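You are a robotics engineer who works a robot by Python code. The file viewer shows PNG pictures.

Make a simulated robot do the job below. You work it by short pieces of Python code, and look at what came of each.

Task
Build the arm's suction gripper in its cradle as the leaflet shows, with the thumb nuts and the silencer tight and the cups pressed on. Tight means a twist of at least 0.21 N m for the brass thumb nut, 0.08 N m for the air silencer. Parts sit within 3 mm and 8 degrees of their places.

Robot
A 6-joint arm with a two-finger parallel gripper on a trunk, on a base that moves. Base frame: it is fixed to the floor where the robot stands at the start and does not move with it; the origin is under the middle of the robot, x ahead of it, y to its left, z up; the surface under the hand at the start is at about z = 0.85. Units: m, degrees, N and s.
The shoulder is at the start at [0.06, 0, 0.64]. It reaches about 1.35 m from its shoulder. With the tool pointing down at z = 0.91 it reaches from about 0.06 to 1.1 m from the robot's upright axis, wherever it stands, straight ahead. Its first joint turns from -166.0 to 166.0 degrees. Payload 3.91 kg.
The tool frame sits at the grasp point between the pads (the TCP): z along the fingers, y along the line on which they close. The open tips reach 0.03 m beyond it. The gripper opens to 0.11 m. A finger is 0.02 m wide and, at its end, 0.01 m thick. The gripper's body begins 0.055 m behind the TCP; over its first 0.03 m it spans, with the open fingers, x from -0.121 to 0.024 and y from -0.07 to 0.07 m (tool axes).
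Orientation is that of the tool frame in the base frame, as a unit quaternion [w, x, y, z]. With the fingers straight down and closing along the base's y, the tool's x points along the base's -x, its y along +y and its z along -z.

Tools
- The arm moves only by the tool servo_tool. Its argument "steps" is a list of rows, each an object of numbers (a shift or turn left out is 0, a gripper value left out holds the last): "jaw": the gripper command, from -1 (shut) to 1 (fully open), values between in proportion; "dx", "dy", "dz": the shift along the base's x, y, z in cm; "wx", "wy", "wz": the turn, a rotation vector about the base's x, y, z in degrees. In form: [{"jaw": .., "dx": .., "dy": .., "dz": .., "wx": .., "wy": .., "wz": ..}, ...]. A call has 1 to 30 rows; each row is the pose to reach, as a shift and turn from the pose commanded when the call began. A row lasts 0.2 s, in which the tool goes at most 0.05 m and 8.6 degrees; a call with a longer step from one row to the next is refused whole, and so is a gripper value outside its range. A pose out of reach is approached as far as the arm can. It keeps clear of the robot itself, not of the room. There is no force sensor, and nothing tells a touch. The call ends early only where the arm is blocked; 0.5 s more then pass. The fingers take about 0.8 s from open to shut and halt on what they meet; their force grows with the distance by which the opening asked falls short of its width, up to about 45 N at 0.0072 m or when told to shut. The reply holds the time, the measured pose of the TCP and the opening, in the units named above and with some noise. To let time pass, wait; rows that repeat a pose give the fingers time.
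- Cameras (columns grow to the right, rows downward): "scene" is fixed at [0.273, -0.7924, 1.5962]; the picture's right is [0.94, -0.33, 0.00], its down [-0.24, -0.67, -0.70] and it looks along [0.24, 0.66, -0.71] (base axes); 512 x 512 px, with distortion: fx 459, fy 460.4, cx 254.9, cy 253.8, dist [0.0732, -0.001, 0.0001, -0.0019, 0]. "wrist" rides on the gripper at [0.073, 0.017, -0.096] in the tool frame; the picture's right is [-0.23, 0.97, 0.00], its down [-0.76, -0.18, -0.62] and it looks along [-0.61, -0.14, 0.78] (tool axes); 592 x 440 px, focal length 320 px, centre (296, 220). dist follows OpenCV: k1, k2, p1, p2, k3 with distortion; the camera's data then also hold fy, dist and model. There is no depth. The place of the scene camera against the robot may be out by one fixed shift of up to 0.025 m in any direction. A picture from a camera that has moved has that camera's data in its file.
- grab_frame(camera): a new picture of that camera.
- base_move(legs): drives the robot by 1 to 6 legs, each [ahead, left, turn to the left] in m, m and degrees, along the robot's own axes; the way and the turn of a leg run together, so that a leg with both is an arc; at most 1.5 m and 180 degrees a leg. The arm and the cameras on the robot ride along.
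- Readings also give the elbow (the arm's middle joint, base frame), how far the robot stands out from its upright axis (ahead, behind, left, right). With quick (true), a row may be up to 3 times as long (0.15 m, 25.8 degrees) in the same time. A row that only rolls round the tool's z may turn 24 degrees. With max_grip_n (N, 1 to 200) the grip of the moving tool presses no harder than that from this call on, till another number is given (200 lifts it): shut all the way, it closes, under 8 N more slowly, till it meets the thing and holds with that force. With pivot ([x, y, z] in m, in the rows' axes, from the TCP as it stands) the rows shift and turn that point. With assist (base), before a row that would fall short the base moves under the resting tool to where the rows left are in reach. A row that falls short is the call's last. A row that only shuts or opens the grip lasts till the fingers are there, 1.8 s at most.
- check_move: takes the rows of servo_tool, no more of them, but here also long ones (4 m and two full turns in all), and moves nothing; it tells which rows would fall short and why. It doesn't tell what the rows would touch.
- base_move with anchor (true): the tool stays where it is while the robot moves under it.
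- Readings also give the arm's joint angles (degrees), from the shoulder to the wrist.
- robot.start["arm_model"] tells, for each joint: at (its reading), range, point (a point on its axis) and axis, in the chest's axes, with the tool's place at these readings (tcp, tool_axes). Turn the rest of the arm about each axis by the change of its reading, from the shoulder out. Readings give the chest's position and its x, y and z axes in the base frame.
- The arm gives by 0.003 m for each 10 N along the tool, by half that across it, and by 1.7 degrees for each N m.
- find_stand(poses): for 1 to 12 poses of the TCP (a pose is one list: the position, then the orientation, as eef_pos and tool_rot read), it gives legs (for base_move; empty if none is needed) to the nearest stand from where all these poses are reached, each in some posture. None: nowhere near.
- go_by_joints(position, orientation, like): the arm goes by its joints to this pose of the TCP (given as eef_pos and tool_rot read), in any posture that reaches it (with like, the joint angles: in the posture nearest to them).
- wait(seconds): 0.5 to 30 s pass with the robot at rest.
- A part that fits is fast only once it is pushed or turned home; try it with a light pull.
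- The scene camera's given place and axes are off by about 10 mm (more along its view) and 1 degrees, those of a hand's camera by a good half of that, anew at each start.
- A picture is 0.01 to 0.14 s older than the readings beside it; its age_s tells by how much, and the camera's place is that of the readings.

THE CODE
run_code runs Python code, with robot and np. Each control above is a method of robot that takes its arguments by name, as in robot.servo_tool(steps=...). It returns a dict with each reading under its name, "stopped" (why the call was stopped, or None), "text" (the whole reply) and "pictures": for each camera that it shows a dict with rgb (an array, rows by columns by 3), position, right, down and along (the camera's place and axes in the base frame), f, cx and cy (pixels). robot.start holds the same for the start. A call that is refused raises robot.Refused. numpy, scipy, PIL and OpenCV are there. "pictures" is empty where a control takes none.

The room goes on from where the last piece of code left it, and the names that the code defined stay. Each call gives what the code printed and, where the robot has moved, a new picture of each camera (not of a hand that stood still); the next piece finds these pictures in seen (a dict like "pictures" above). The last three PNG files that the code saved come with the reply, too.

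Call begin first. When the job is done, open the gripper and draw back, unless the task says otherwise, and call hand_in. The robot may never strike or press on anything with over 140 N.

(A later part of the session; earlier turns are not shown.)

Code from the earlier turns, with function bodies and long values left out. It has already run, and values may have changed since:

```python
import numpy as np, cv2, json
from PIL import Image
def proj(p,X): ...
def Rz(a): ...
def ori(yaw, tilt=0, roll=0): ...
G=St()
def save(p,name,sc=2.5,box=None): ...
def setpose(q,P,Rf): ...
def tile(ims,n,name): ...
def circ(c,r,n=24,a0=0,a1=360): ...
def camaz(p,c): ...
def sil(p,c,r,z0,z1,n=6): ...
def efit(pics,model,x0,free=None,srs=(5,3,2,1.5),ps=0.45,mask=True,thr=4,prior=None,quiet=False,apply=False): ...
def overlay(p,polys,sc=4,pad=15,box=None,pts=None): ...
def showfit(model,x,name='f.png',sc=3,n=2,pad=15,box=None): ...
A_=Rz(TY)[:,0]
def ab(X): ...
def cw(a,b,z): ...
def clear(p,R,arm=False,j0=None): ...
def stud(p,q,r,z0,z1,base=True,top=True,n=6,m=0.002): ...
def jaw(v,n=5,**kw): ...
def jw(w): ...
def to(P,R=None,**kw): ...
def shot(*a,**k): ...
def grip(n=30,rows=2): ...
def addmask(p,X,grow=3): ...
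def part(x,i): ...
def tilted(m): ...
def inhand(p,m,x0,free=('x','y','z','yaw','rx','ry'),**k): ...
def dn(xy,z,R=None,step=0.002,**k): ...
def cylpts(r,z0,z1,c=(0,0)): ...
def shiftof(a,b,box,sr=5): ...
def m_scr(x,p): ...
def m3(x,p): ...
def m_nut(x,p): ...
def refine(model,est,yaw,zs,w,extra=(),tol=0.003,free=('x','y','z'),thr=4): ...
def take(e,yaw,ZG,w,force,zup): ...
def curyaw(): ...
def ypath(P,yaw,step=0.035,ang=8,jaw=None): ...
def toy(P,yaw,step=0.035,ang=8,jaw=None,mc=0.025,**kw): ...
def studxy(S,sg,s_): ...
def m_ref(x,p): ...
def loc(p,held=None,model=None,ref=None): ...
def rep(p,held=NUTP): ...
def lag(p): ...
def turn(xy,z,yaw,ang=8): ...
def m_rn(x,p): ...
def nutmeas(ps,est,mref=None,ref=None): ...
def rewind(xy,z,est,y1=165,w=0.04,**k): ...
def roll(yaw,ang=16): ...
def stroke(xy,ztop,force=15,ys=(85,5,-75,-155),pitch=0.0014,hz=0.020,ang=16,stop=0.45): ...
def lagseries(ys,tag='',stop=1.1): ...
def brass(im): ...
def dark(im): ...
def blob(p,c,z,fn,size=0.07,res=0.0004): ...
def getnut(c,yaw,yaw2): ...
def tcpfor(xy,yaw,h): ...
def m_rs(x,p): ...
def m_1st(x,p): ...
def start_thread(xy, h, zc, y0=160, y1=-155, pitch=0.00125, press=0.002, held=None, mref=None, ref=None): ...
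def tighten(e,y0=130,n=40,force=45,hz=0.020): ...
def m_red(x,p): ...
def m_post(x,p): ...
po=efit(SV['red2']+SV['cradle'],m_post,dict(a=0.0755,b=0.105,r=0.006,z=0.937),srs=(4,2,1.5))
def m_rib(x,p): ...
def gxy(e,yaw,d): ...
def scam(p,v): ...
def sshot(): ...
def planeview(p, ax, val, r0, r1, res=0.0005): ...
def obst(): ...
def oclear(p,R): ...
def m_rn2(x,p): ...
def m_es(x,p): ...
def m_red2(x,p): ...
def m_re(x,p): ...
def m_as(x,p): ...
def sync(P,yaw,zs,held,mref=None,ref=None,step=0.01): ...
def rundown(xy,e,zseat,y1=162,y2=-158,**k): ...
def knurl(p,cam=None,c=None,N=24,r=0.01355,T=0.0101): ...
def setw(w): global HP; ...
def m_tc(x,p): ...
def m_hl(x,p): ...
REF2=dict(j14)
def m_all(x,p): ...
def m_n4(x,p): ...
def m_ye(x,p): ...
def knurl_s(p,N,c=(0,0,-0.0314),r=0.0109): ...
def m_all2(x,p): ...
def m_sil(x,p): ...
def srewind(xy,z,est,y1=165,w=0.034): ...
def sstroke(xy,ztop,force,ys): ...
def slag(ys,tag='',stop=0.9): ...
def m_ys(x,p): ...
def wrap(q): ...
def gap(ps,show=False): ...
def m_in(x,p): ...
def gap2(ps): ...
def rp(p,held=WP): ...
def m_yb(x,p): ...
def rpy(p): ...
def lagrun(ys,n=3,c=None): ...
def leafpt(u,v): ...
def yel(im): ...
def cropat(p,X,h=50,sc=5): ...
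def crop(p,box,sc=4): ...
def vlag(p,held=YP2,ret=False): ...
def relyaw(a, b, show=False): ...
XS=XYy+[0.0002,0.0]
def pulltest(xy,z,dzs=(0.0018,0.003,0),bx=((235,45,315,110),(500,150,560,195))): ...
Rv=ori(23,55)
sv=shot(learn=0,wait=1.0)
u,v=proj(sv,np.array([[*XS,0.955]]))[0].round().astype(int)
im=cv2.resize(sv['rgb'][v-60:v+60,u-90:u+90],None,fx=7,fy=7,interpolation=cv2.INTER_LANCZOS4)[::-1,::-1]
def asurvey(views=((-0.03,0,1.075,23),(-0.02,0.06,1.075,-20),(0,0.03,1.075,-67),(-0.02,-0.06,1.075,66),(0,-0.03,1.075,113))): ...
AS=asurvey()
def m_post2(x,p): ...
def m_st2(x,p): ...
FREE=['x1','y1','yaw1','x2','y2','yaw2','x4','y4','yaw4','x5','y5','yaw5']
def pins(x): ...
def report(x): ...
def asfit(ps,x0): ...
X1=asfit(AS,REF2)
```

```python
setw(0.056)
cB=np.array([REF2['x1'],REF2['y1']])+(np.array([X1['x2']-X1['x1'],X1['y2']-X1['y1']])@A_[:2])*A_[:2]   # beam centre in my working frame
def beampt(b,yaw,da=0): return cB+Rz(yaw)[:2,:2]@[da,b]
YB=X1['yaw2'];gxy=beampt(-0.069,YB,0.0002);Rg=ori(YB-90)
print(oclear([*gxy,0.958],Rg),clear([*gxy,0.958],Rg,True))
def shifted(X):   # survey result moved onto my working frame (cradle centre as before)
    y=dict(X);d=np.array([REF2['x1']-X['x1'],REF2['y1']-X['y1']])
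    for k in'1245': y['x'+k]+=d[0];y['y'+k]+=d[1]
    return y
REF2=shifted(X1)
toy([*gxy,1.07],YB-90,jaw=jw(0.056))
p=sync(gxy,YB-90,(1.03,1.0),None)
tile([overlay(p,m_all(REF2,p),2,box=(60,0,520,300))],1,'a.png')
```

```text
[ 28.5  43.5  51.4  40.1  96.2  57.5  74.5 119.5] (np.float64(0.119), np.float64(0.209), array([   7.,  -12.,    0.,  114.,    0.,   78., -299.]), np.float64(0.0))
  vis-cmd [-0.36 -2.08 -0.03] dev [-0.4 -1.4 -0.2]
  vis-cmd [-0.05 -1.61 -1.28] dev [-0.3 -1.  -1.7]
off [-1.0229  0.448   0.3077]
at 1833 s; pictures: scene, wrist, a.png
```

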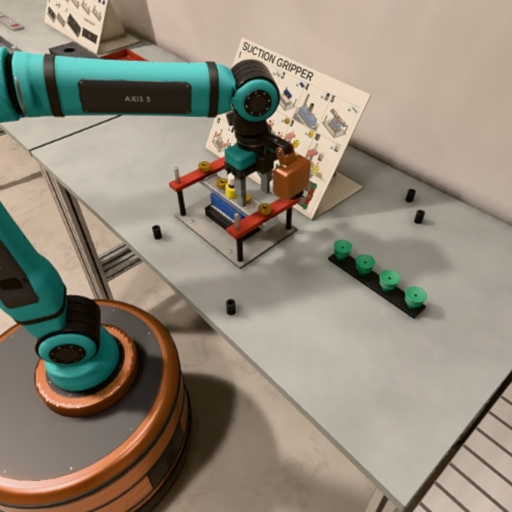

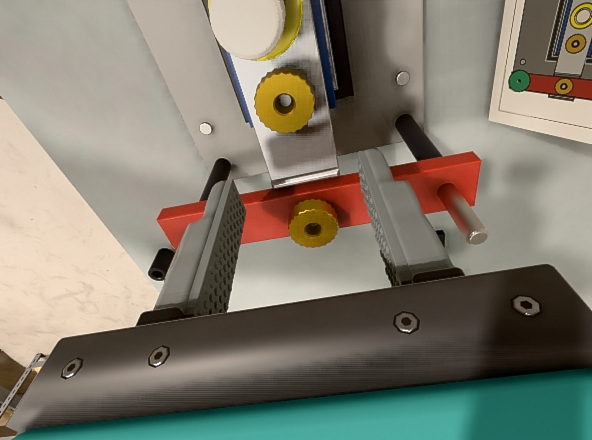

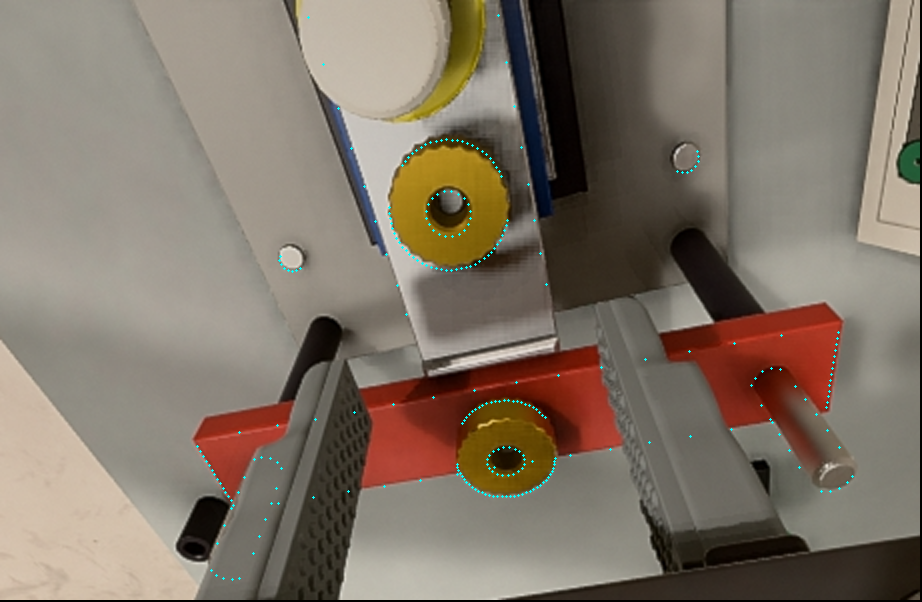

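```python
for z in(0.975,0.959): p=dn(gxy,z,step=0.008)
g0=p;print('grip',grip(15,3));g1=shot(learn=0,wait=0.5);print((g1['dev']*1e3).round(1),lag(g1))
def stackyaw(p):
    def m(x,pp):
        y=dict(REF2);y['yaw1']=REF2['yaw1'];c=np.array([*cB,0]);Q=Rz(x['yaw']);d=np.array([x['x'],x['y'],0])
        mv=m_all(REF2,pp)[len(m_scr(part(REF2,1),pp)):]
        return m_scr(part(REF2,1),pp)+m_post2(REF2,pp)+[((P-c)@Q.T+c+d,T@Q.T) for P,T in mv]
    return m
TR=[g0,g1]
for d in(0.5,1.0,1.5):
    xy=beampt(-0.069,YB+d,0.0002);p=dn(xy,0.959,ori(YB-90+d));TR.append(p)
    print('   cradle screw shifts',shiftof(g1,p,(170,130,225,185),8),shiftof(g1,p,(385,70,440,125),8),'leaflet',shiftof(g1,p,(520,110,580,160),9))
tile([p['rgb'][:300] for p in(g1,TR[-1])],2,'a.png')
```

```text
z 975.0 dev [0.6 0.8 0. ] rot [0.08 0.17 0.16] w 0.0563
z 959.0 dev [-0.6  0.6  0.1] rot [0.05 0.16 0.18] w 0.0563
grip 0.04
[-0.3  0.3 -0. ] 0.17
z 959.0 dev [-0.4  1.   0.6] rot [ 0.01  0.1  -0.14] w 0.04
   cradle screw shifts (np.float32(-0.76), np.float32(-0.34), 0.86) (np.float32(-1.05), np.float32(0.68), 0.98) leaflet (np.float32(-1.21), np.float32(1.09), 0.99)
z 959.0 dev [-0.6  0.7  0.6] rot [ 0.06  0.13 -0.46] w 0.04
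   cradle screw shifts (np.float32(-1.38), np.float32(-0.69), 0.87) (np.float32(-1.12), np.float32(0.9), 0.99) leaflet (np.float32(-1.83), np.float32(1.97), 0.99)
z 959.0 dev [-1.8  0.2 -1.1] rot [ 0.08  0.26 -0.73] w 0.04
   cradle screw shifts (np.float32(-1.32), np.float32(-0.96), 0.89) (np.float32(-1.18), np.float32(1.67), 0.98) leaflet (np.float32(-2.18), np.float32(3.22), 0.97)
at 1843 s; pictures: scene, wrist, a.png
```

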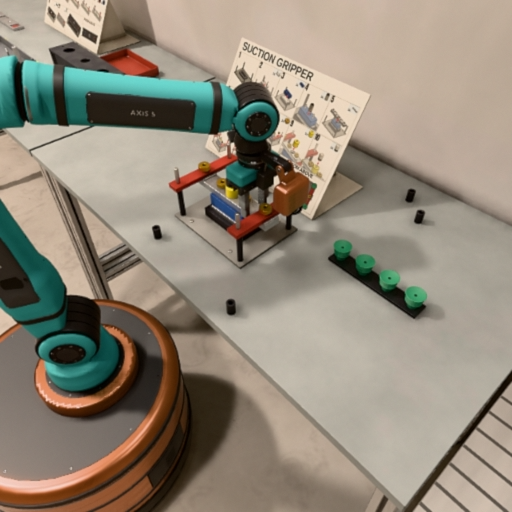

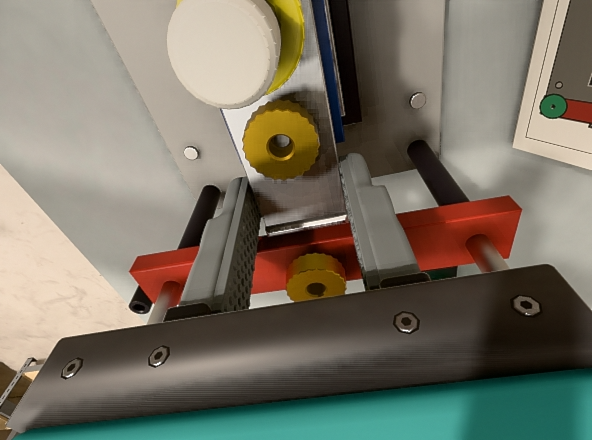

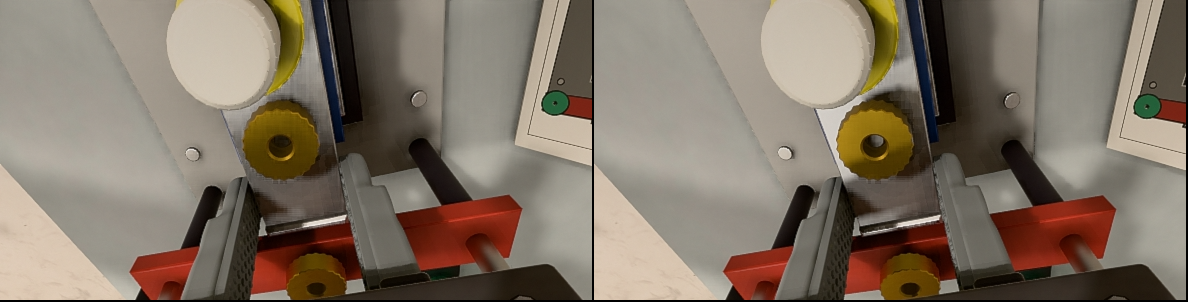

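```python
xy=beampt(-0.069,YB+0.9,0.0002);dn(xy,0.959,ori(YB-90+0.9))
jaw(jw(0.056),5);toy([*xy,1.075],curyaw(),step=0.02)
setw(0.11);AS2=asurvey(((0,0.03,1.075,-67),(-0.02,0.06,1.075,-20),(-0.03,0,1.075,23),(-0.02,-0.06,1.075,66),(0,-0.03,1.075,113)))
X2=asfit(AS2,REF2)
```

```text
z 959.0 dev [-0.3  1.1 -0.4] rot [-0.1  -0.03 -0.09] w 0.04
x1=498.51±0.27  y1=6.05±0.27  yaw1=23.28±0.02  x2=498.94±7.80  y2=5.32±18.42  yaw2=22.96±0.05  x4=458.35±0.27  y4=102.59±0.27  yaw4=-68.18±0.04  x5=539.52±0.27  y5=-89.83±0.27  yaw5=-68.27±0.03 | n [220, 162, 196, 196, 221] mad 0.20 in 0.92
   shifts [[-0.1, 0.33, -0.52], [0.04, 0.44, -0.21], [0.27, -0.01, 0.82], [-0.02, -0.39, -0.03], [-0.2, -0.38, 0.13]]
beam centre [ 0.1  -0.84] yaw -0.32
 bar 4 [1.25 0.35] yaw -1.46
 bar 5 [-0.23 -0.08] yaw -1.54
  pin 1 1 [ 1.23 -1.57] |1.99|
  pin -1 1 [1.27 2.27] |2.60|
  pin 1 -1 [-0.25 -2.12] |2.13|
  pin -1 -1 [-0.2   1.95] |1.96|
at 1860 s; pictures: scene, wrist
```

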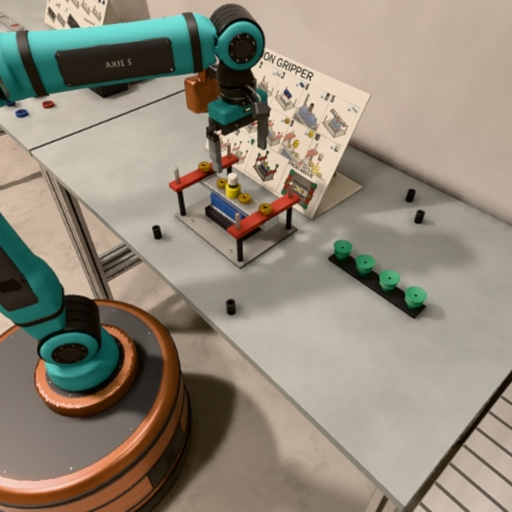

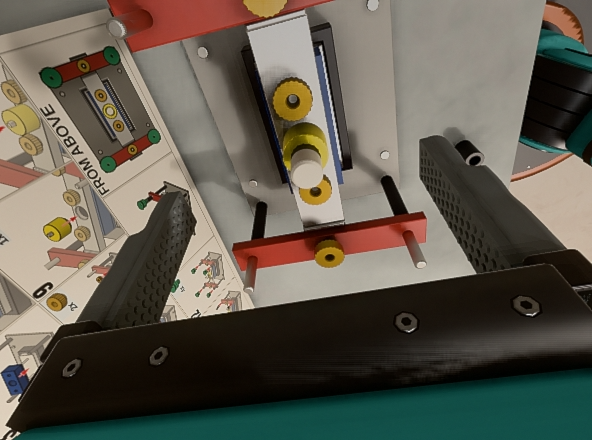

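```python
REF2=shifted(X2);G.nuts=[];setw(0.056)
cB=np.array([REF2['x1'],REF2['y1']])+0.0003*A_[:2];YB=X2['yaw2']
gxy=beampt(0.069,YB);print(oclear([*gxy,0.958],ori(YB+90)))
toy([*gxy,1.07],YB+90,jaw=jw(0.056))
p=sync(gxy,YB+90,(1.03,1.0),None)
for z in(0.975,0.959): p=dn(gxy,z,step=0.008)
print('grip',grip(15,3));g1=shot(learn=0,wait=0.5);print((g1['dev']*1e3).round(1),lag(g1))
for d in(0.4,0.8,1.2):
    xy=beampt(0.069,YB+d,-0.0005*d);p=dn(xy,0.959,ori(YB+90+d))
    print('   cradle screw shifts',shiftof(g1,p,(170,130,225,185),8),shiftof(g1,p,(385,70,440,125),8))
d=0.7;xy=beampt(0.069,YB+d,-0.0005*d);dn(xy,0.959,ori(YB+90+d))
jaw(jw(0.056),5);toy([*xy,1.075],curyaw(),step=0.02)
setw(0.11);AS3=asurvey(((0,-0.03,1.075,113),(-0.02,-0.06,1.075,66),(-0.03,0,1.075,23),(-0.02,0.06,1.075,-20),(0,0.03,1.075,-67)))
X3=asfit(AS3,REF2)
```

```text
[ 28.6  43.4  50.7  39.1  96.7  57.5  74.5 119.5]
  vis-cmd [-0.14  1.04  0.4 ] dev [0.3 1.7 0.7]
  vis-cmd [-0.8   0.5   0.02] dev [-0.   0.5  0.2]
off [-1.3007  1.6009 -0.0419]
z 975.0 dev [-0.5 -0.1  0.7] rot [-0.13  0.31  0.  ] w 0.0559
z 959.0 dev [-0.2  0.2  0.7] rot [-0.19  0.3   0.01] w 0.0559
grip 0.0399
[-0.1  0.9  0.7] 0.01
z 959.0 dev [0.3 1.  0.7] rot [-0.02  0.08 -0.27] w 0.0399
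   cradle screw shifts (np.float32(-0.26), np.float32(0.09), 0.98) (np.float32(-0.29), np.float32(0.29), 0.97)
z 959.0 dev [0.6 1.1 1. ] rot [-0.02  0.07 -0.62] w 0.0399
   cradle screw shifts (np.float32(-0.66), np.float32(-0.25), 0.97) (np.float32(-0.86), np.float32(0.75), 0.98)
z 959.0 dev [1.1 1.2 0.9] rot [ 0.04 -0.13 -0.7 ] w 0.0399
   cradle screw shifts (np.float32(-0.83), np.float32(-0.96), 0.98) (np.float32(-0.45), np.float32(1.51), 0.95)
z 959.0 dev [0.4 0.9 0.9] rot [ 0.01 -0.11 -0.19] w 0.0399
x1=498.66±0.27  y1=6.37±0.27  yaw1=23.24±0.02  x2=499.00±7.84  y2=5.25±18.40  yaw2=23.09±0.05  x4=458.19±0.27  y4=102.78±0.27  yaw4=-67.97±0.04  x5=539.79±0.27  y5=-89.52±0.27  yaw5=-68.11±0.03 | n [222, 193, 190, 164, 219] mad 0.19 in 0.93
   shifts [[0.18, -0.24, -0.42], [0.14, -0.47, -0.23], [0.08, -0.19, 0.44], [-0.41, 0.22, 0.37], [0.02, 0.67, 0.11]]
beam centre [-0.13 -1.16] yaw -0.15
 bar 4 [0.85 0.36] yaw -1.22
 bar 5 [-0.06 -0.14] yaw -1.35
  pin 1 1 [ 0.84 -1.24] |1.49|
  pin -1 1 [0.87 1.96] |2.15|
  pin 1 -1 [-0.08 -1.92] |1.92|
  pin -1 -1 [-0.04  1.64] |1.64|
at 1892 s; pictures: scene, wrist
```

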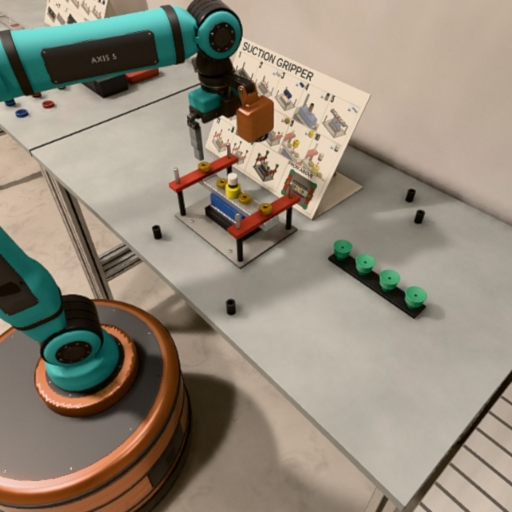

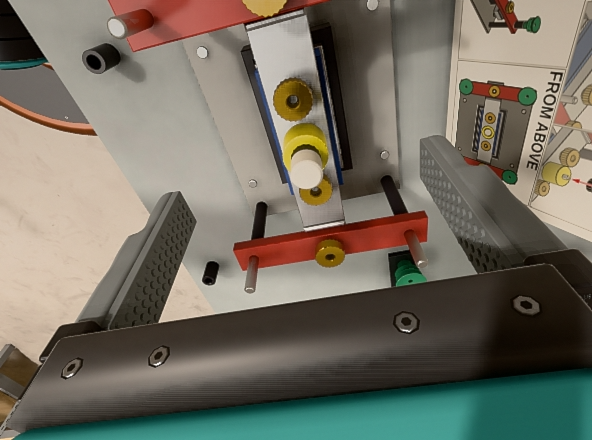

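```python
REF2=shifted(X3)
x=dict(REF2,x3=0.4982,y3=0.006,z3=0.9608,dx3=0,dy3=0,h3=0.027);m=lambda x,p: m_st2(x,p)+m_ys(part(x,3),p)
r=efit(AS3,m,x,free=['x3','y3','z3','h3'],srs=(3,2,1.5),thr=3,ps=0.8);XS=np.array([r['x3'],r['y3']])
setw(0.026);toy([*XS,1.06],-67,jaw=jw(0.0255))
p=sync(XS,-67,(1.045,1.025),None)
for z in(1.01,0.998,0.992,0.987,0.981,0.992): p=dn(XS,z,step=0.004 if z>0.995 else 0.002)
jaw(jw(0.04),3);toy([*XS,1.07],-67,step=0.02)
```

```text
x3=498.41±0.04  y3=5.50±0.04  z3=960.83±0.15  h3=26.49±0.15 | n [283, 254, 253, 226, 281] mad 0.20 in 0.92
   shifts [[-0.03, -0.76, -0.45], [-0.05, -1.0, -0.3], [-0.13, -0.72, 0.51], [-0.56, -0.27, 0.27], [-0.11, 0.12, 0.19]]
  vis-cmd [-0.23 -0.52  0.13] dev [ 0.4  0.8 -0.2]
  vis-cmd [-0.35 -0.44 -0.37] dev [-0.1  0.7 -0.5]
off [-1.2117  0.6645  0.0343]
z 1010.0 dev [ 0.4  0.5 -0.1] rot [-0.23  0.28  0.14] w 0.0259
z 998.0 dev [ 0.8  0.8 -0.4] rot [-0.21  0.26  0.08] w 0.0259
z 992.0 dev [1.2 0.8 0.7] rot [-0.25  0.26  0.05] w 0.0259
z 987.0 dev [-0.3  0.4  4.8] rot [-0.15 -0.17  0.08] w 0.0259
z 981.0 dev [-0.6  0.3 11.1] rot [-0.06 -0.31  0.06] w 0.0259
z 992.0 dev [-0.   1.1  1. ] rot [-0.2   0.07  0.17] w 0.0259
at 1912 s; pictures: scene, wrist
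```

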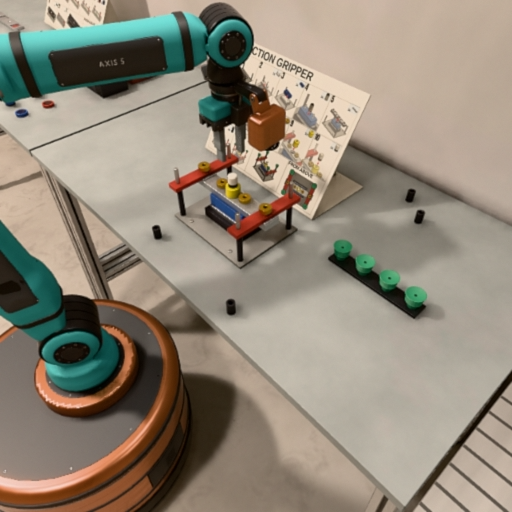

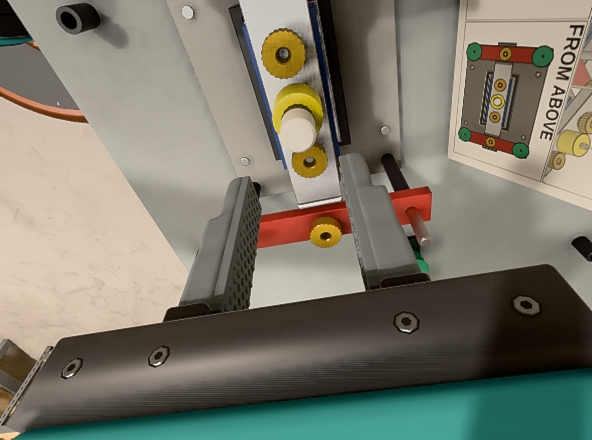

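```python
setw(0.04)
SPS={'A':(-0.16,0.08),'B':(-0.178,-0.20),'D':(0.322,-0.297),'C':(0.375,-0.236)}
for k,(a,b) in SPS.items():
    P=cw(a,b,0.8885);print(k,P.round(3))
    for y in(-150,-130,-110,-90,-67,-45,-20,0,23,45,67,90,113,135,160):
        c=clear(P,ori(y),True);print('   ',y,oclear(P,ori(y)).min(),c[0],c[1],end=';')
    print()
```

```text
A [0.32  0.016 0.888]
    -150 11.2 0.231 0.311;    -130 0.0 0.229 0.311;    -110 4.2 0.239 0.311;    -90 10.0 0.254 0.311;    -67 7.9 0.259 0.311;    -45 6.9 0.239 0.311;    -20 8.0 0.205 0.311;    0 7.8 0.193 0.311;    23 0.0 0.194 0.311;    45 0.0 0.193 0.311;    67 0.0 0.206 0.311;    90 10.0 0.237 0.311;    113 7.9 0.259 0.311;    135 6.9 0.254 0.311;    160 8.0 0.257 0.311;
B [ 0.414 -0.248  0.888]
    -150 62.9 0.26 0.335;    -130 41.8 0.254 0.335;    -110 31.4 0.256 0.335;    -90 28.6 0.275 0.335;    -67 55.9 0.281 0.335;    -45 52.2 0.283 0.335;    -20 57.2 0.263 0.335;    0 52.1 0.231 0.335;    23 44.3 0.218 0.335;    45 1.7 0.219 0.335;    67 0.0 0.224 0.335;    90 5.6 0.253 0.335;    113 49.6 0.281 0.335;    135 52.2 0.283 0.335;    160 57.2 0.281 0.335;
D [ 0.912 -0.14   0.888]
    -150 186.6 0.042 0.059;    -130 224.9 0.04 0.059;    -110 228.8 0.051 0.059;    -90 225.9 0.069 0.059;    -67 225.0 0.088 0.059;    -45 208.7 0.069 0.059;    -20 190.5 0.033 0.059;    0 184.6 0.02 0.059;    23 191.5 0.024 0.059;    45 219.3 0.019 0.059;    67 227.6 0.034 0.059;    90 225.9 0.066 0.059;    113 201.6 0.07 0.059;    135 168.3 0.07 0.059;    160 164.8 0.063 0.059;
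C [ 0.936 -0.063  0.888]
    -150 182.3 -0.011 -0.007;    -130 209.5 -0.013 -0.007;    -110 240.5 -0.002 -0.007;    -90 245.8 0.016 -0.007;    -67 240.5 0.035 -0.007;    -45 238.4 0.016 -0.007;    -20 214.0 -0.02 -0.007;    0 205.7 -0.033 -0.007;    23 199.4 -0.029 -0.007;    45 213.3 -0.034 -0.007;    67 240.5 -0.019 -0.007;    90 245.8 0.013 -0.007;    113 240.5 0.035 -0.007;    135 204.1 0.017 -0.007;    160 177.5 0.01 -0.007;
at 1912 s; pictures: none, as the robot has not moved
```

```python
def views(c,specs,jw_=1):
    ps=[]
    for y,z,back in specs:   # back: TCP set back from the part along the hand's forward direction
        P=np.array([c[0],c[1],z])-Rz(y)@[back,0,0]
        toy(P,y,jaw=jw_);ps.append(shot())
    return ps
setw(0.11);cA=cw(-0.16,0.08,0.877)
VA=views(cA,[(-67,1.01,-0.0),(-150,1.0,0.0),(-90,0.99,-0.03)])
def m_sp(x,p):
    c=np.array([x['x'],x['y'],x['z']]);az=camaz(p,c)
    return [circ(c,x['r'],16,az+100,az+260),circ(c-[0,0,x['T']],x['r'],10,az-70,az+70),circ(c,x['rh'],8,az+120,az+240)]+sil(p,c,x['r'],x['z']-x['T']+0.002,x['z']-0.002,6)
tile([cropat(p,cA-[0,0,0.012],40,5) for p in VA],3,'a.png')
print([blob(p,cA,0.864,dark).round(4) for p in VA])
```

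```text
[array([0.3169, 0.0217, 0.864 ]), array([0.3174, 0.0214, 0.864 ]), array([0.3151, 0.0209, 0.864 ])]
at 1922 s; pictures: scene, wrist, a.png
```

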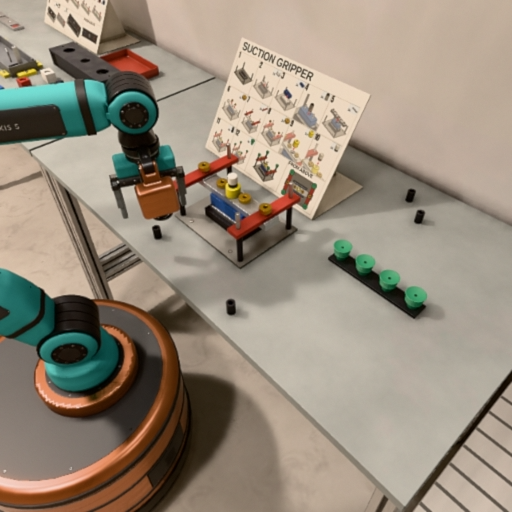

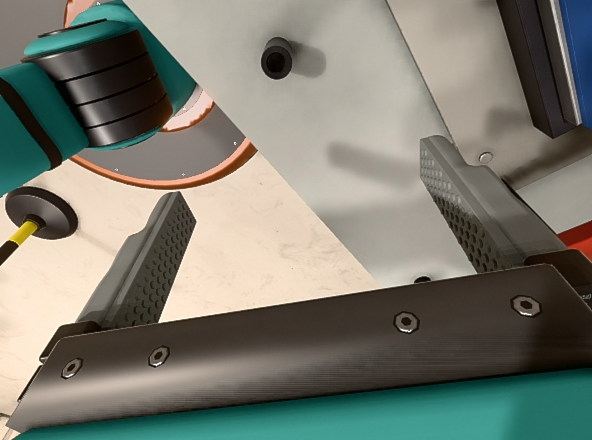

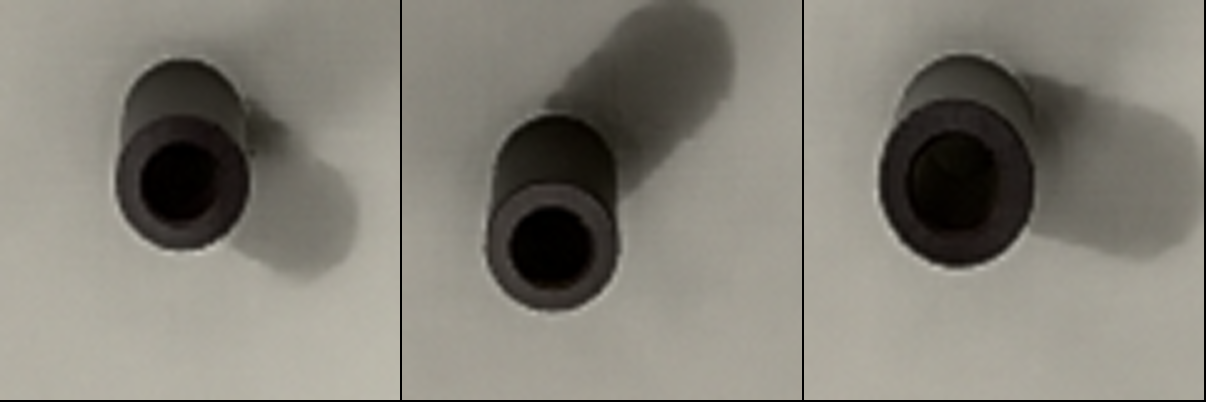

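```python
def m_sp(x,p):
    c=np.array([x['x'],x['y'],x['z']]);az=camaz(p,c);zb=x['z']-x['T']
    return [circ(c,x['r'],16,az+100,az+260),circ([c[0],c[1],zb],x['r'],10,az-70,az+70),circ(c,x['rh'],16)]+sil(p,c,x['r'],zb+0.002,x['z']-0.002,6)
def m_spt(x,p): return m_sp(dict(x,T=x['z']-0.850),p)
sA=efit(VA,m_spt,dict(x=0.3165,y=0.0213,z=0.877,r=0.009,rh=0.0055),srs=(6,4,2,1.5))
showfit(m_spt,sA,sc=7,n=3);print(ab([sA['x'],sA['y'],0]))
for y in(-168,-160,-150,-100,-90,-80,-67): print(y,oclear([sA['x'],sA['y'],0.891],ori(y)))
```

```text
x=315.77±0.27  y=22.98±0.27  z=879.27±0.40  r=9.35±0.05  rh=5.93±0.05 | n [52, 54, 52] mad 0.10 in 0.92
   shifts [[0.04, -0.07, -0.01], [-0.41, 0.14, 0.13], [0.37, -0.07, -0.0]]
[-0.1612  0.0877]
-168 [ 35.6  25.3 139.9 146.2 108.6  29.8  29.6  55.5]
-160 [ 41.3  29.8 145.3 150.4 111.1  18.8  21.2  56.7]
-150 [ 43.   31.4 147.  151.2 111.9   3.4  15.2  57.7]
-100 [ 13.9  19.2 119.3 127.8  96.5  21.5  29.6  53. ]
-90 [  4.4  20.9  98.5 116.1  92.3  33.1  38.7  53.6]
-80 [ 6.9 24.4 79.3 96.8 87.8 39.9 45.8 55.1]
-67 [ 9.2 31.5 63.3 77.2 81.9 51.8 53.3 57.1]
at 1922 s; pictures: f.png
```

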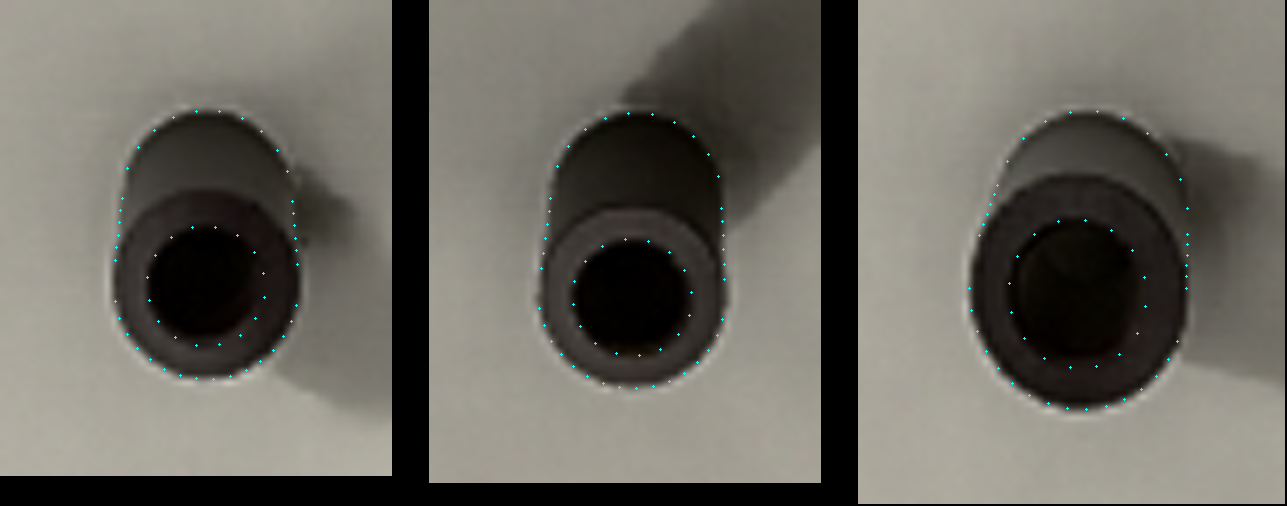

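```python
SPD=dict(r=sA['r'],rh=sA['rh'],T=sA['z']-0.850);ZGS=0.891
SPH=cylpts(0.0098,-0.0415,-0.011)
def getsp(est,yaw,zs=(0.935,0.915),zup=1.06,w=0.04):
    setw(w);toy([est['x'],est['y'],max(G.p[2],1.0)],yaw,jaw=jw(w))
    assert min(oclear([est['x'],est['y'],z],ori(yaw)).min() for z in np.arange(ZGS,1.05,0.01))>12
    e,ps=refine(m_spt,est,yaw,zs,w,free=('x','y'),tol=0.004)
    to([e['x'],e['y'],ZGS],ori(yaw),step=0.007);p0=shot(learn=0,wait=0.5);print('dev',(p0['dev']*1e3).round(1))
    w_=grip(15,3);print('width',w_);assert 0.015<w_<0.022
    to([e['x'],e['y'],0.92],step=0.01);p=shot(learn=0)
    h=inhand(p,m_sp,dict(x=0,y=0,z=0.850+SPD['T']-ZGS,**SPD),free=('x','y','z','ry'),prior={'ry':1.0},thr=3);showfit(tilted(m_sp),h,sc=6,n=1)
    to([e['x'],e['y'],zup],step=0.025);return h
hA=getsp(sA,-163)
```

```text
x=315.80±0.34  y=23.35±0.32 | n [54, 54] mad 0.11 in 1.00
   shifts [[0.11, -0.31, -0.48], [-0.11, 0.31, -0.5]]
dev [0.4 0.7 0.4]
width 0.0171
ry=0.83±0.64  x=0.46±0.64  y=-0.08±0.11  z=-11.16±0.77 | n [25] mad 0.11 in 1.00
at 1937 s; pictures: scene, wrist, f.png
```

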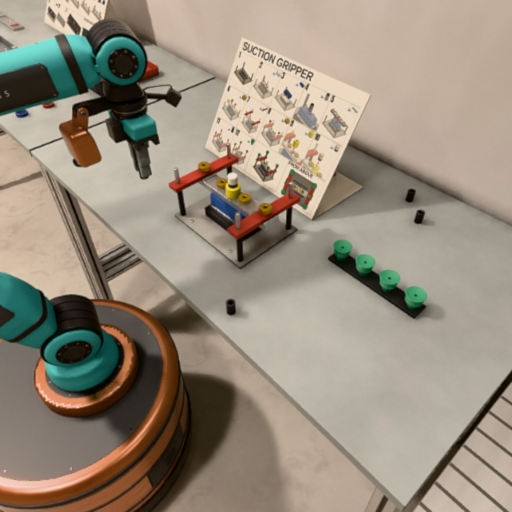

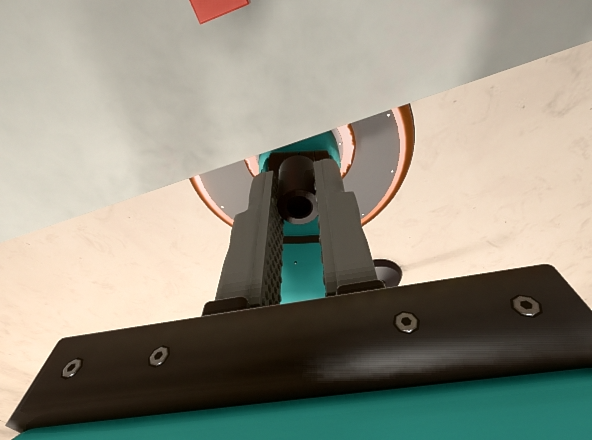

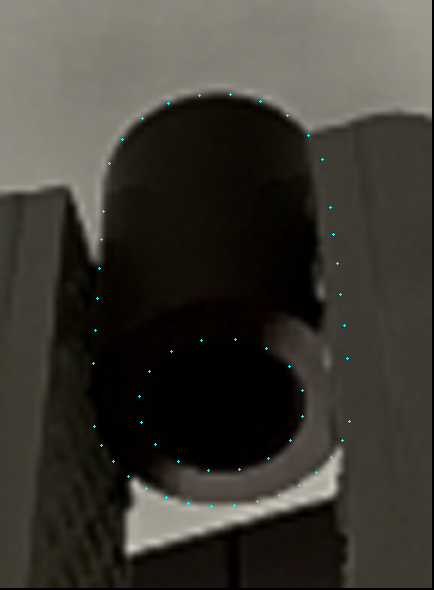

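```python
PIN=pins(REF2);print(PIN)
def m_pin(x,p):
    c=np.array([x['x'],x['y'],0.0]);return stud(p,c,0.00489,0.9489,0.9882,n=10,m=0.003)
def hold_sp(p):
    h=inhand(p,m_sp,dict(x=0,y=0,z=0.850+SPD['T']-ZGS-0.0003,**SPD),free=('x','y'),thr=3,quiet=True);return h
def over(key,yaw,held,zs,hfun):
    P=PIN[key];setw(0.045)
    toy([*P,max(zs[0]+0.008,G.p[2])],yaw)
    ps=[];ds=[]
    for z in zs:
        toy([*P,z],yaw,step=0.01);p=shot(learn=0);addmask(p,held,2)
        Pv=loc(p,None,m_st2,REF2);ds.append(Pv-p['cp']);p['Pv']=Pv;ps.append(p)
        q=setpose(dict(p),Pv,p['Rf']);e=efit([q],m_pin,dict(x=P[0],y=P[1]),ps=0,srs=(3,2,1.5),thr=3,quiet=True,prior={'x':0.001,'y':0.001});p['pin']=np.array([e['x'],e['y']]);p['q']=q
        print('  vis-cmd',((ds[-1]-G.off)*1e3).round(2),'dev',(p['dev']*1e3).round(1),'pin local',((p['pin']-P)*1e3).round(2))
    d=np.mean(ds,0)-G.off;G.off=G.off+np.clip(d,-0.002,0.002)*[0.9,0.9,0.5];print('off',(G.off*1e3).round(2))
    hs=[hfun(p) for p in ps];h={k:np.mean([a[k] for a in hs]) for k in'xy'};print('in hand',{k:round(v*1e3,2) for k,v in h.items()})
    Pl=P+0.7*(np.mean([p['pin'] for p in ps],0)-P)
    u,v=proj(ps[-1]['q'],np.array([[*P,0.97]]))[0].round().astype(int)
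    tile([overlay(p['q'],m_pin(dict(x=p['pin'][0],y=p['pin'][1]),p['q']),4,box=(250,80,350,230)) for p in ps],3,'a.png')
    return tcpfor(Pl,yaw,h),ps
txy,ps=over((-1,1),-67,SPH,(1.055,1.042),hold_sp)
```

```text
{(1, 1): array([0.528 , 0.1306]), (-1, 1): array([0.388 , 0.0739]), (1, -1): array([ 0.6096, -0.0619]), (-1, -1): array([ 0.4696, -0.1182])}
  vis-cmd [-0.04  0.77 -0.66] dev [1.1 0.9 0. ] pin local [0.19 0.32]
  vis-cmd [-0.16  0.62 -0.06] dev [0.7 0.9 0.3] pin local [0.1 0.2]
off [-1.35  1.34 -0.05]
in hand {'x': np.float64(0.7), 'y': np.float64(-0.38)}
at 1945 s; pictures: scene, wrist, a.png
```

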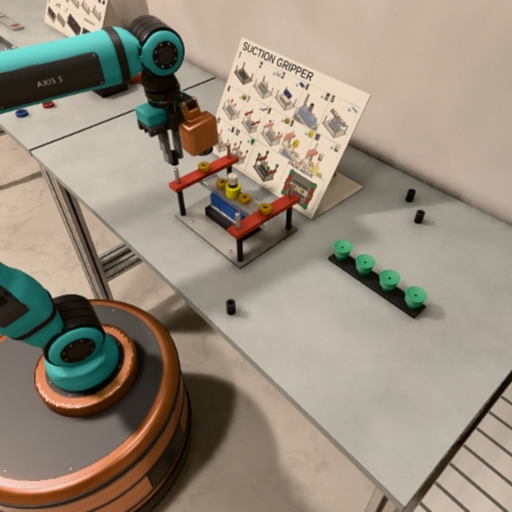

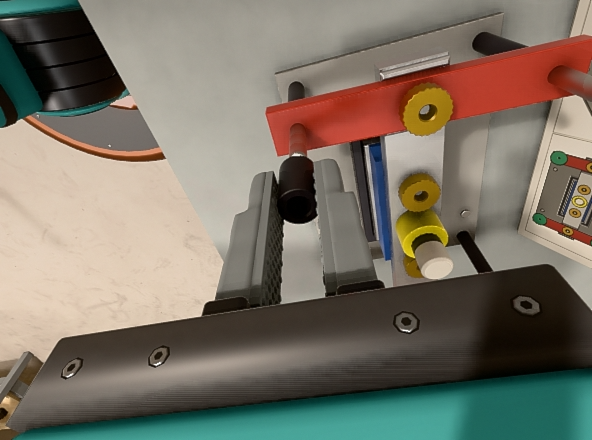

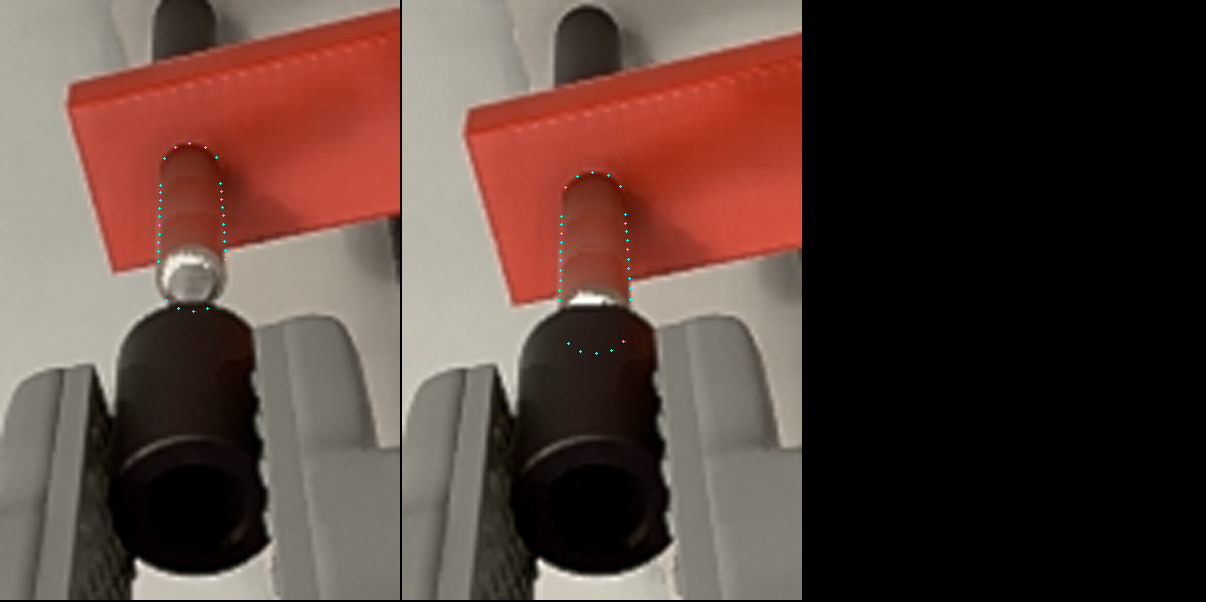

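```python
def lower(xy,zs,lim=0.0022,step=0.003):
    for z in zs:
        p=dn(xy,z,step=step)
        if p['dev'][2]>lim: print('held up');return False,p
    return True,p
ok,p=lower(txy,(1.032,1.029,1.026,1.023,1.018,1.008,0.998,0.992,0.989,0.987));print(ok)
```

```text
z 1032.0 dev [-0.6  0.4 -0.1] rot [-0.07  0.03 -0.28] w 0.0171
z 1029.0 dev [-0.2  0.9  0.1] rot [-0.06  0.03 -0.3 ] w 0.0171
z 1026.0 dev [ 0.6 -0.7  0.4] rot [-0.14 -0.02 -0.23] w 0.0171
z 1023.0 dev [-0.2 -0.6 -0.2] rot [-0.12  0.02 -0.28] w 0.0171
z 1018.0 dev [-0.  -0.1  1.6] rot [-0.12  0.03 -0.24] w 0.0171
z 1008.0 dev [ 0.5  0.  -0.8] rot [-0.14  0.05 -0.25] w 0.0171
z 998.0 dev [-0.2 -0.7 -0.4] rot [-0.1   0.03 -0.28] w 0.0171
z 992.0 dev [ 0.  -0.3  0.9] rot [-0.19  0.07 -0.31] w 0.0171
z 989.0 dev [0.9 0.6 0.9] rot [-0.1   0.03 -0.32] w 0.0171
z 987.0 dev [0.6 0.1 2.6] rot [-0.18 -0.14 -0.35] w 0.0171
held up
False
at 1958 s; pictures: scene, wrist
```

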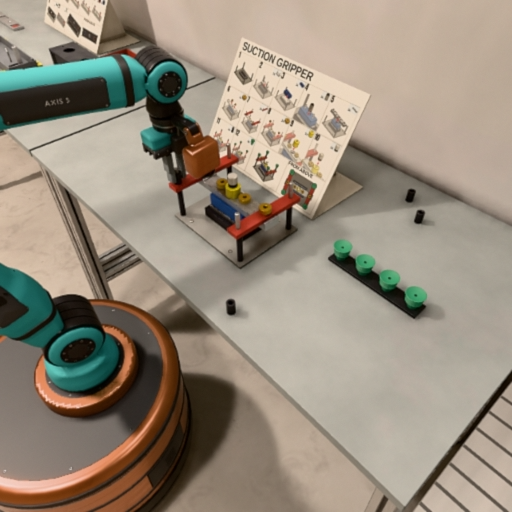

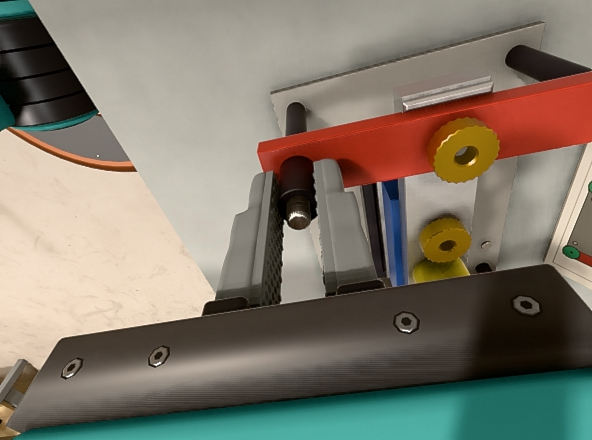

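```python
def release(xy,z,w,zup):
    to([*xy,z],step=0.003);jaw(jw(w),5);p=shot(learn=0,wait=0.5);toy([*xy,zup],curyaw(),step=0.02);return p
release(txy,0.9893,0.038,1.06)
def findsp(c,specs):
    setw(0.11);V=views(c,specs);b=np.mean([blob(p,c,0.864,dark) for p in V],0)
    e=efit(V,m_spt,dict(x=b[0],y=b[1],z=0.850+SPD['T'],r=SPD['r'],rh=SPD['rh']),free=['x','y','z'],srs=(6,4,2,1.5));showfit(m_spt,e,sc=6,n=3);e['z']=0.850+SPD['T'];print(ab([e['x'],e['y'],0]));return e
cB_=cw(-0.178,-0.20,0.877);toy([cB_[0],cB_[1],1.06],-67,jaw=1)
sB=findsp(cB_,[(-20,0.98,0.0),(-90,0.98,0.0)])
```

```text
x=410.88±0.33  y=-241.14±0.33  z=879.39±0.26 | n [52, 54] mad 0.11 in 0.93
   shifts [[0.01, 0.18, 0.02], [-0.01, -0.18, -0.14]]
[-0.178  -0.1925]
at 1971 s; pictures: scene, wrist, f.png
```

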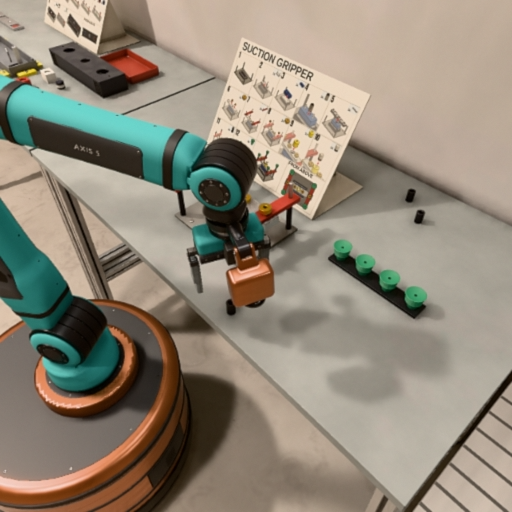

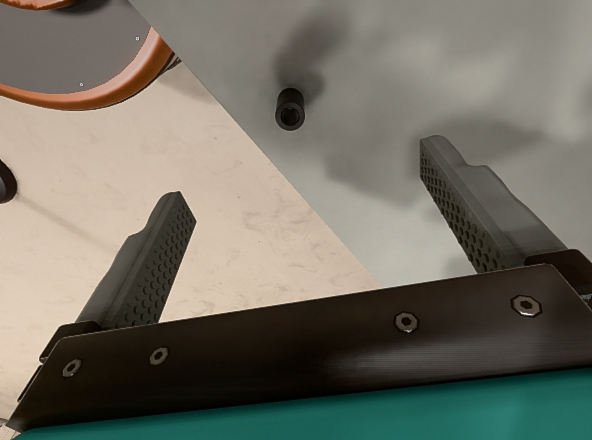

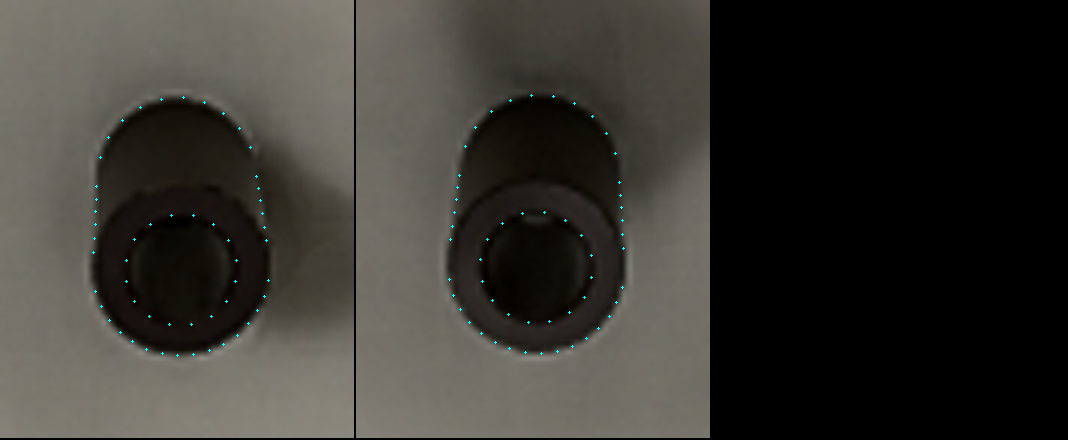

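```python
print([ (k,clear([*P,0.989],ori(-67),True)[:2]) for k,P in PIN.items()])
hB=getsp(sB,-67)
txy,ps=over((1,1),-67,SPH,(1.055,1.042),hold_sp)
```

```text
[((1, 1), (np.float64(0.045), np.float64(0.158))), ((-1, 1), (np.float64(0.175), np.float64(0.288))), ((1, -1), (np.float64(0.045), np.float64(0.158))), ((-1, -1), (np.float64(0.176), np.float64(0.289)))]
x=411.47±0.32  y=-241.15±0.34 | n [41, 38] mad 0.06 in 0.92
   shifts [[0.14, -0.06, 0.19], [-0.14, 0.06, -0.03]]
dev [-0.1 -0.6  0.3]
width 0.0178
ry=0.02±0.95  x=0.61±0.92  y=-0.09±0.18  z=-12.35±1.04 | n [17] mad 0.05 in 1.00
  vis-cmd [0.38 0.53 0.28] dev [-0.2  0.4  0.2] pin local [ 0.03 -0.1 ]
  vis-cmd [0.61 0.66 0.17] dev [0.1 0.8 0.3] pin local [-0.01 -0.16]
off [-0.56  1.38  0.19]
in hand {'x': np.float64(0.5), 'y': np.float64(-0.05)}
at 1992 s; pictures: scene, wrist, f.png, a.png
```

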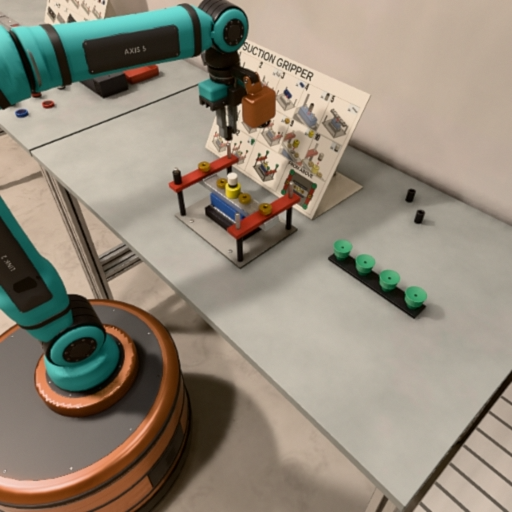

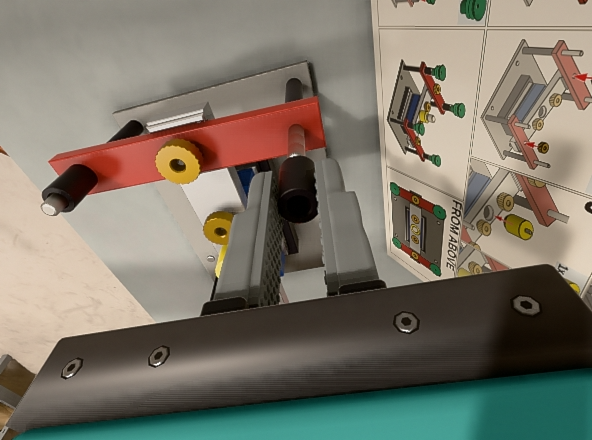

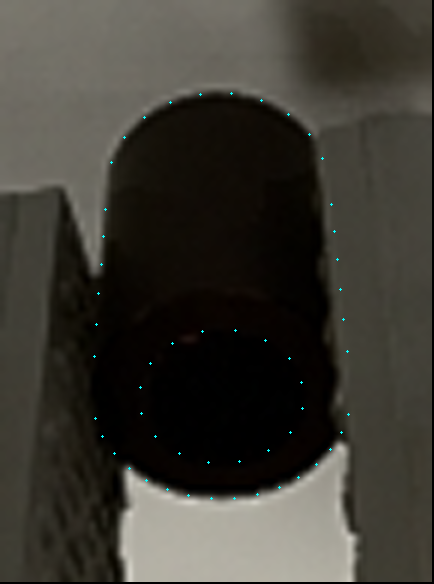

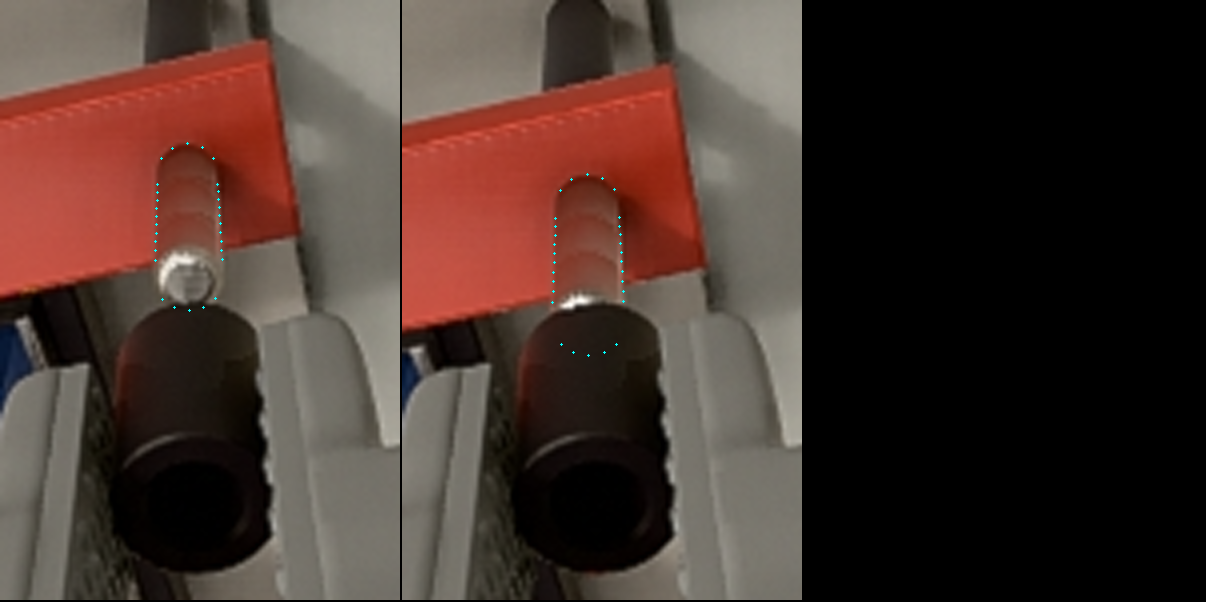

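```python
def putsp(txy):
    ok,p=lower(txy,(1.032,1.028,1.025,1.021,1.008,0.997,0.992),lim=0.0025)
    assert ok
    for z in(0.989,0.987): p=dn(txy,z)
    zc=z+p['dev'][2];print('contact',zc);assert abs(zc-0.99)<0.002
    return release(txy,zc-0.0004,0.038,1.06)
p=putsp(txy);save(p,'a.png',1.5)
```

```text
z 1032.0 dev [-0.9  0.4 -0.1] rot [0.11 0.12 0.03] w 0.0178
z 1028.0 dev [-0.8  0.2 -0.2] rot [-0.05 -0.04 -0.01] w 0.0178
z 1025.0 dev [-0.4  0.2 -0. ] rot [0.05 0.03 0.03] w 0.0178
z 1021.0 dev [ 0.1 -0.2 -0.5] rot [ 0.   -0.06 -0.03] w 0.0178
z 1008.0 dev [-0.7  0.3 -0.1] rot [0.09 0.03 0.01] w 0.0178
z 997.0 dev [-0.1 -0.5 -0.4] rot [ 0.04 -0.   -0.05] w 0.0178
z 992.0 dev [-0.3 -0.   0. ] rot [ 0.03  0.12 -0.06] w 0.0178
z 989.0 dev [0.4 0.3 2.5] rot [ 0.04 -0.   -0.06] w 0.0178
z 987.0 dev [0.6 0.2 4.5] rot [ 0.14  0.06 -0.06] w 0.0178
contact 0.9914953510234722
at 2009 s; pictures: scene, wrist, a.png
```

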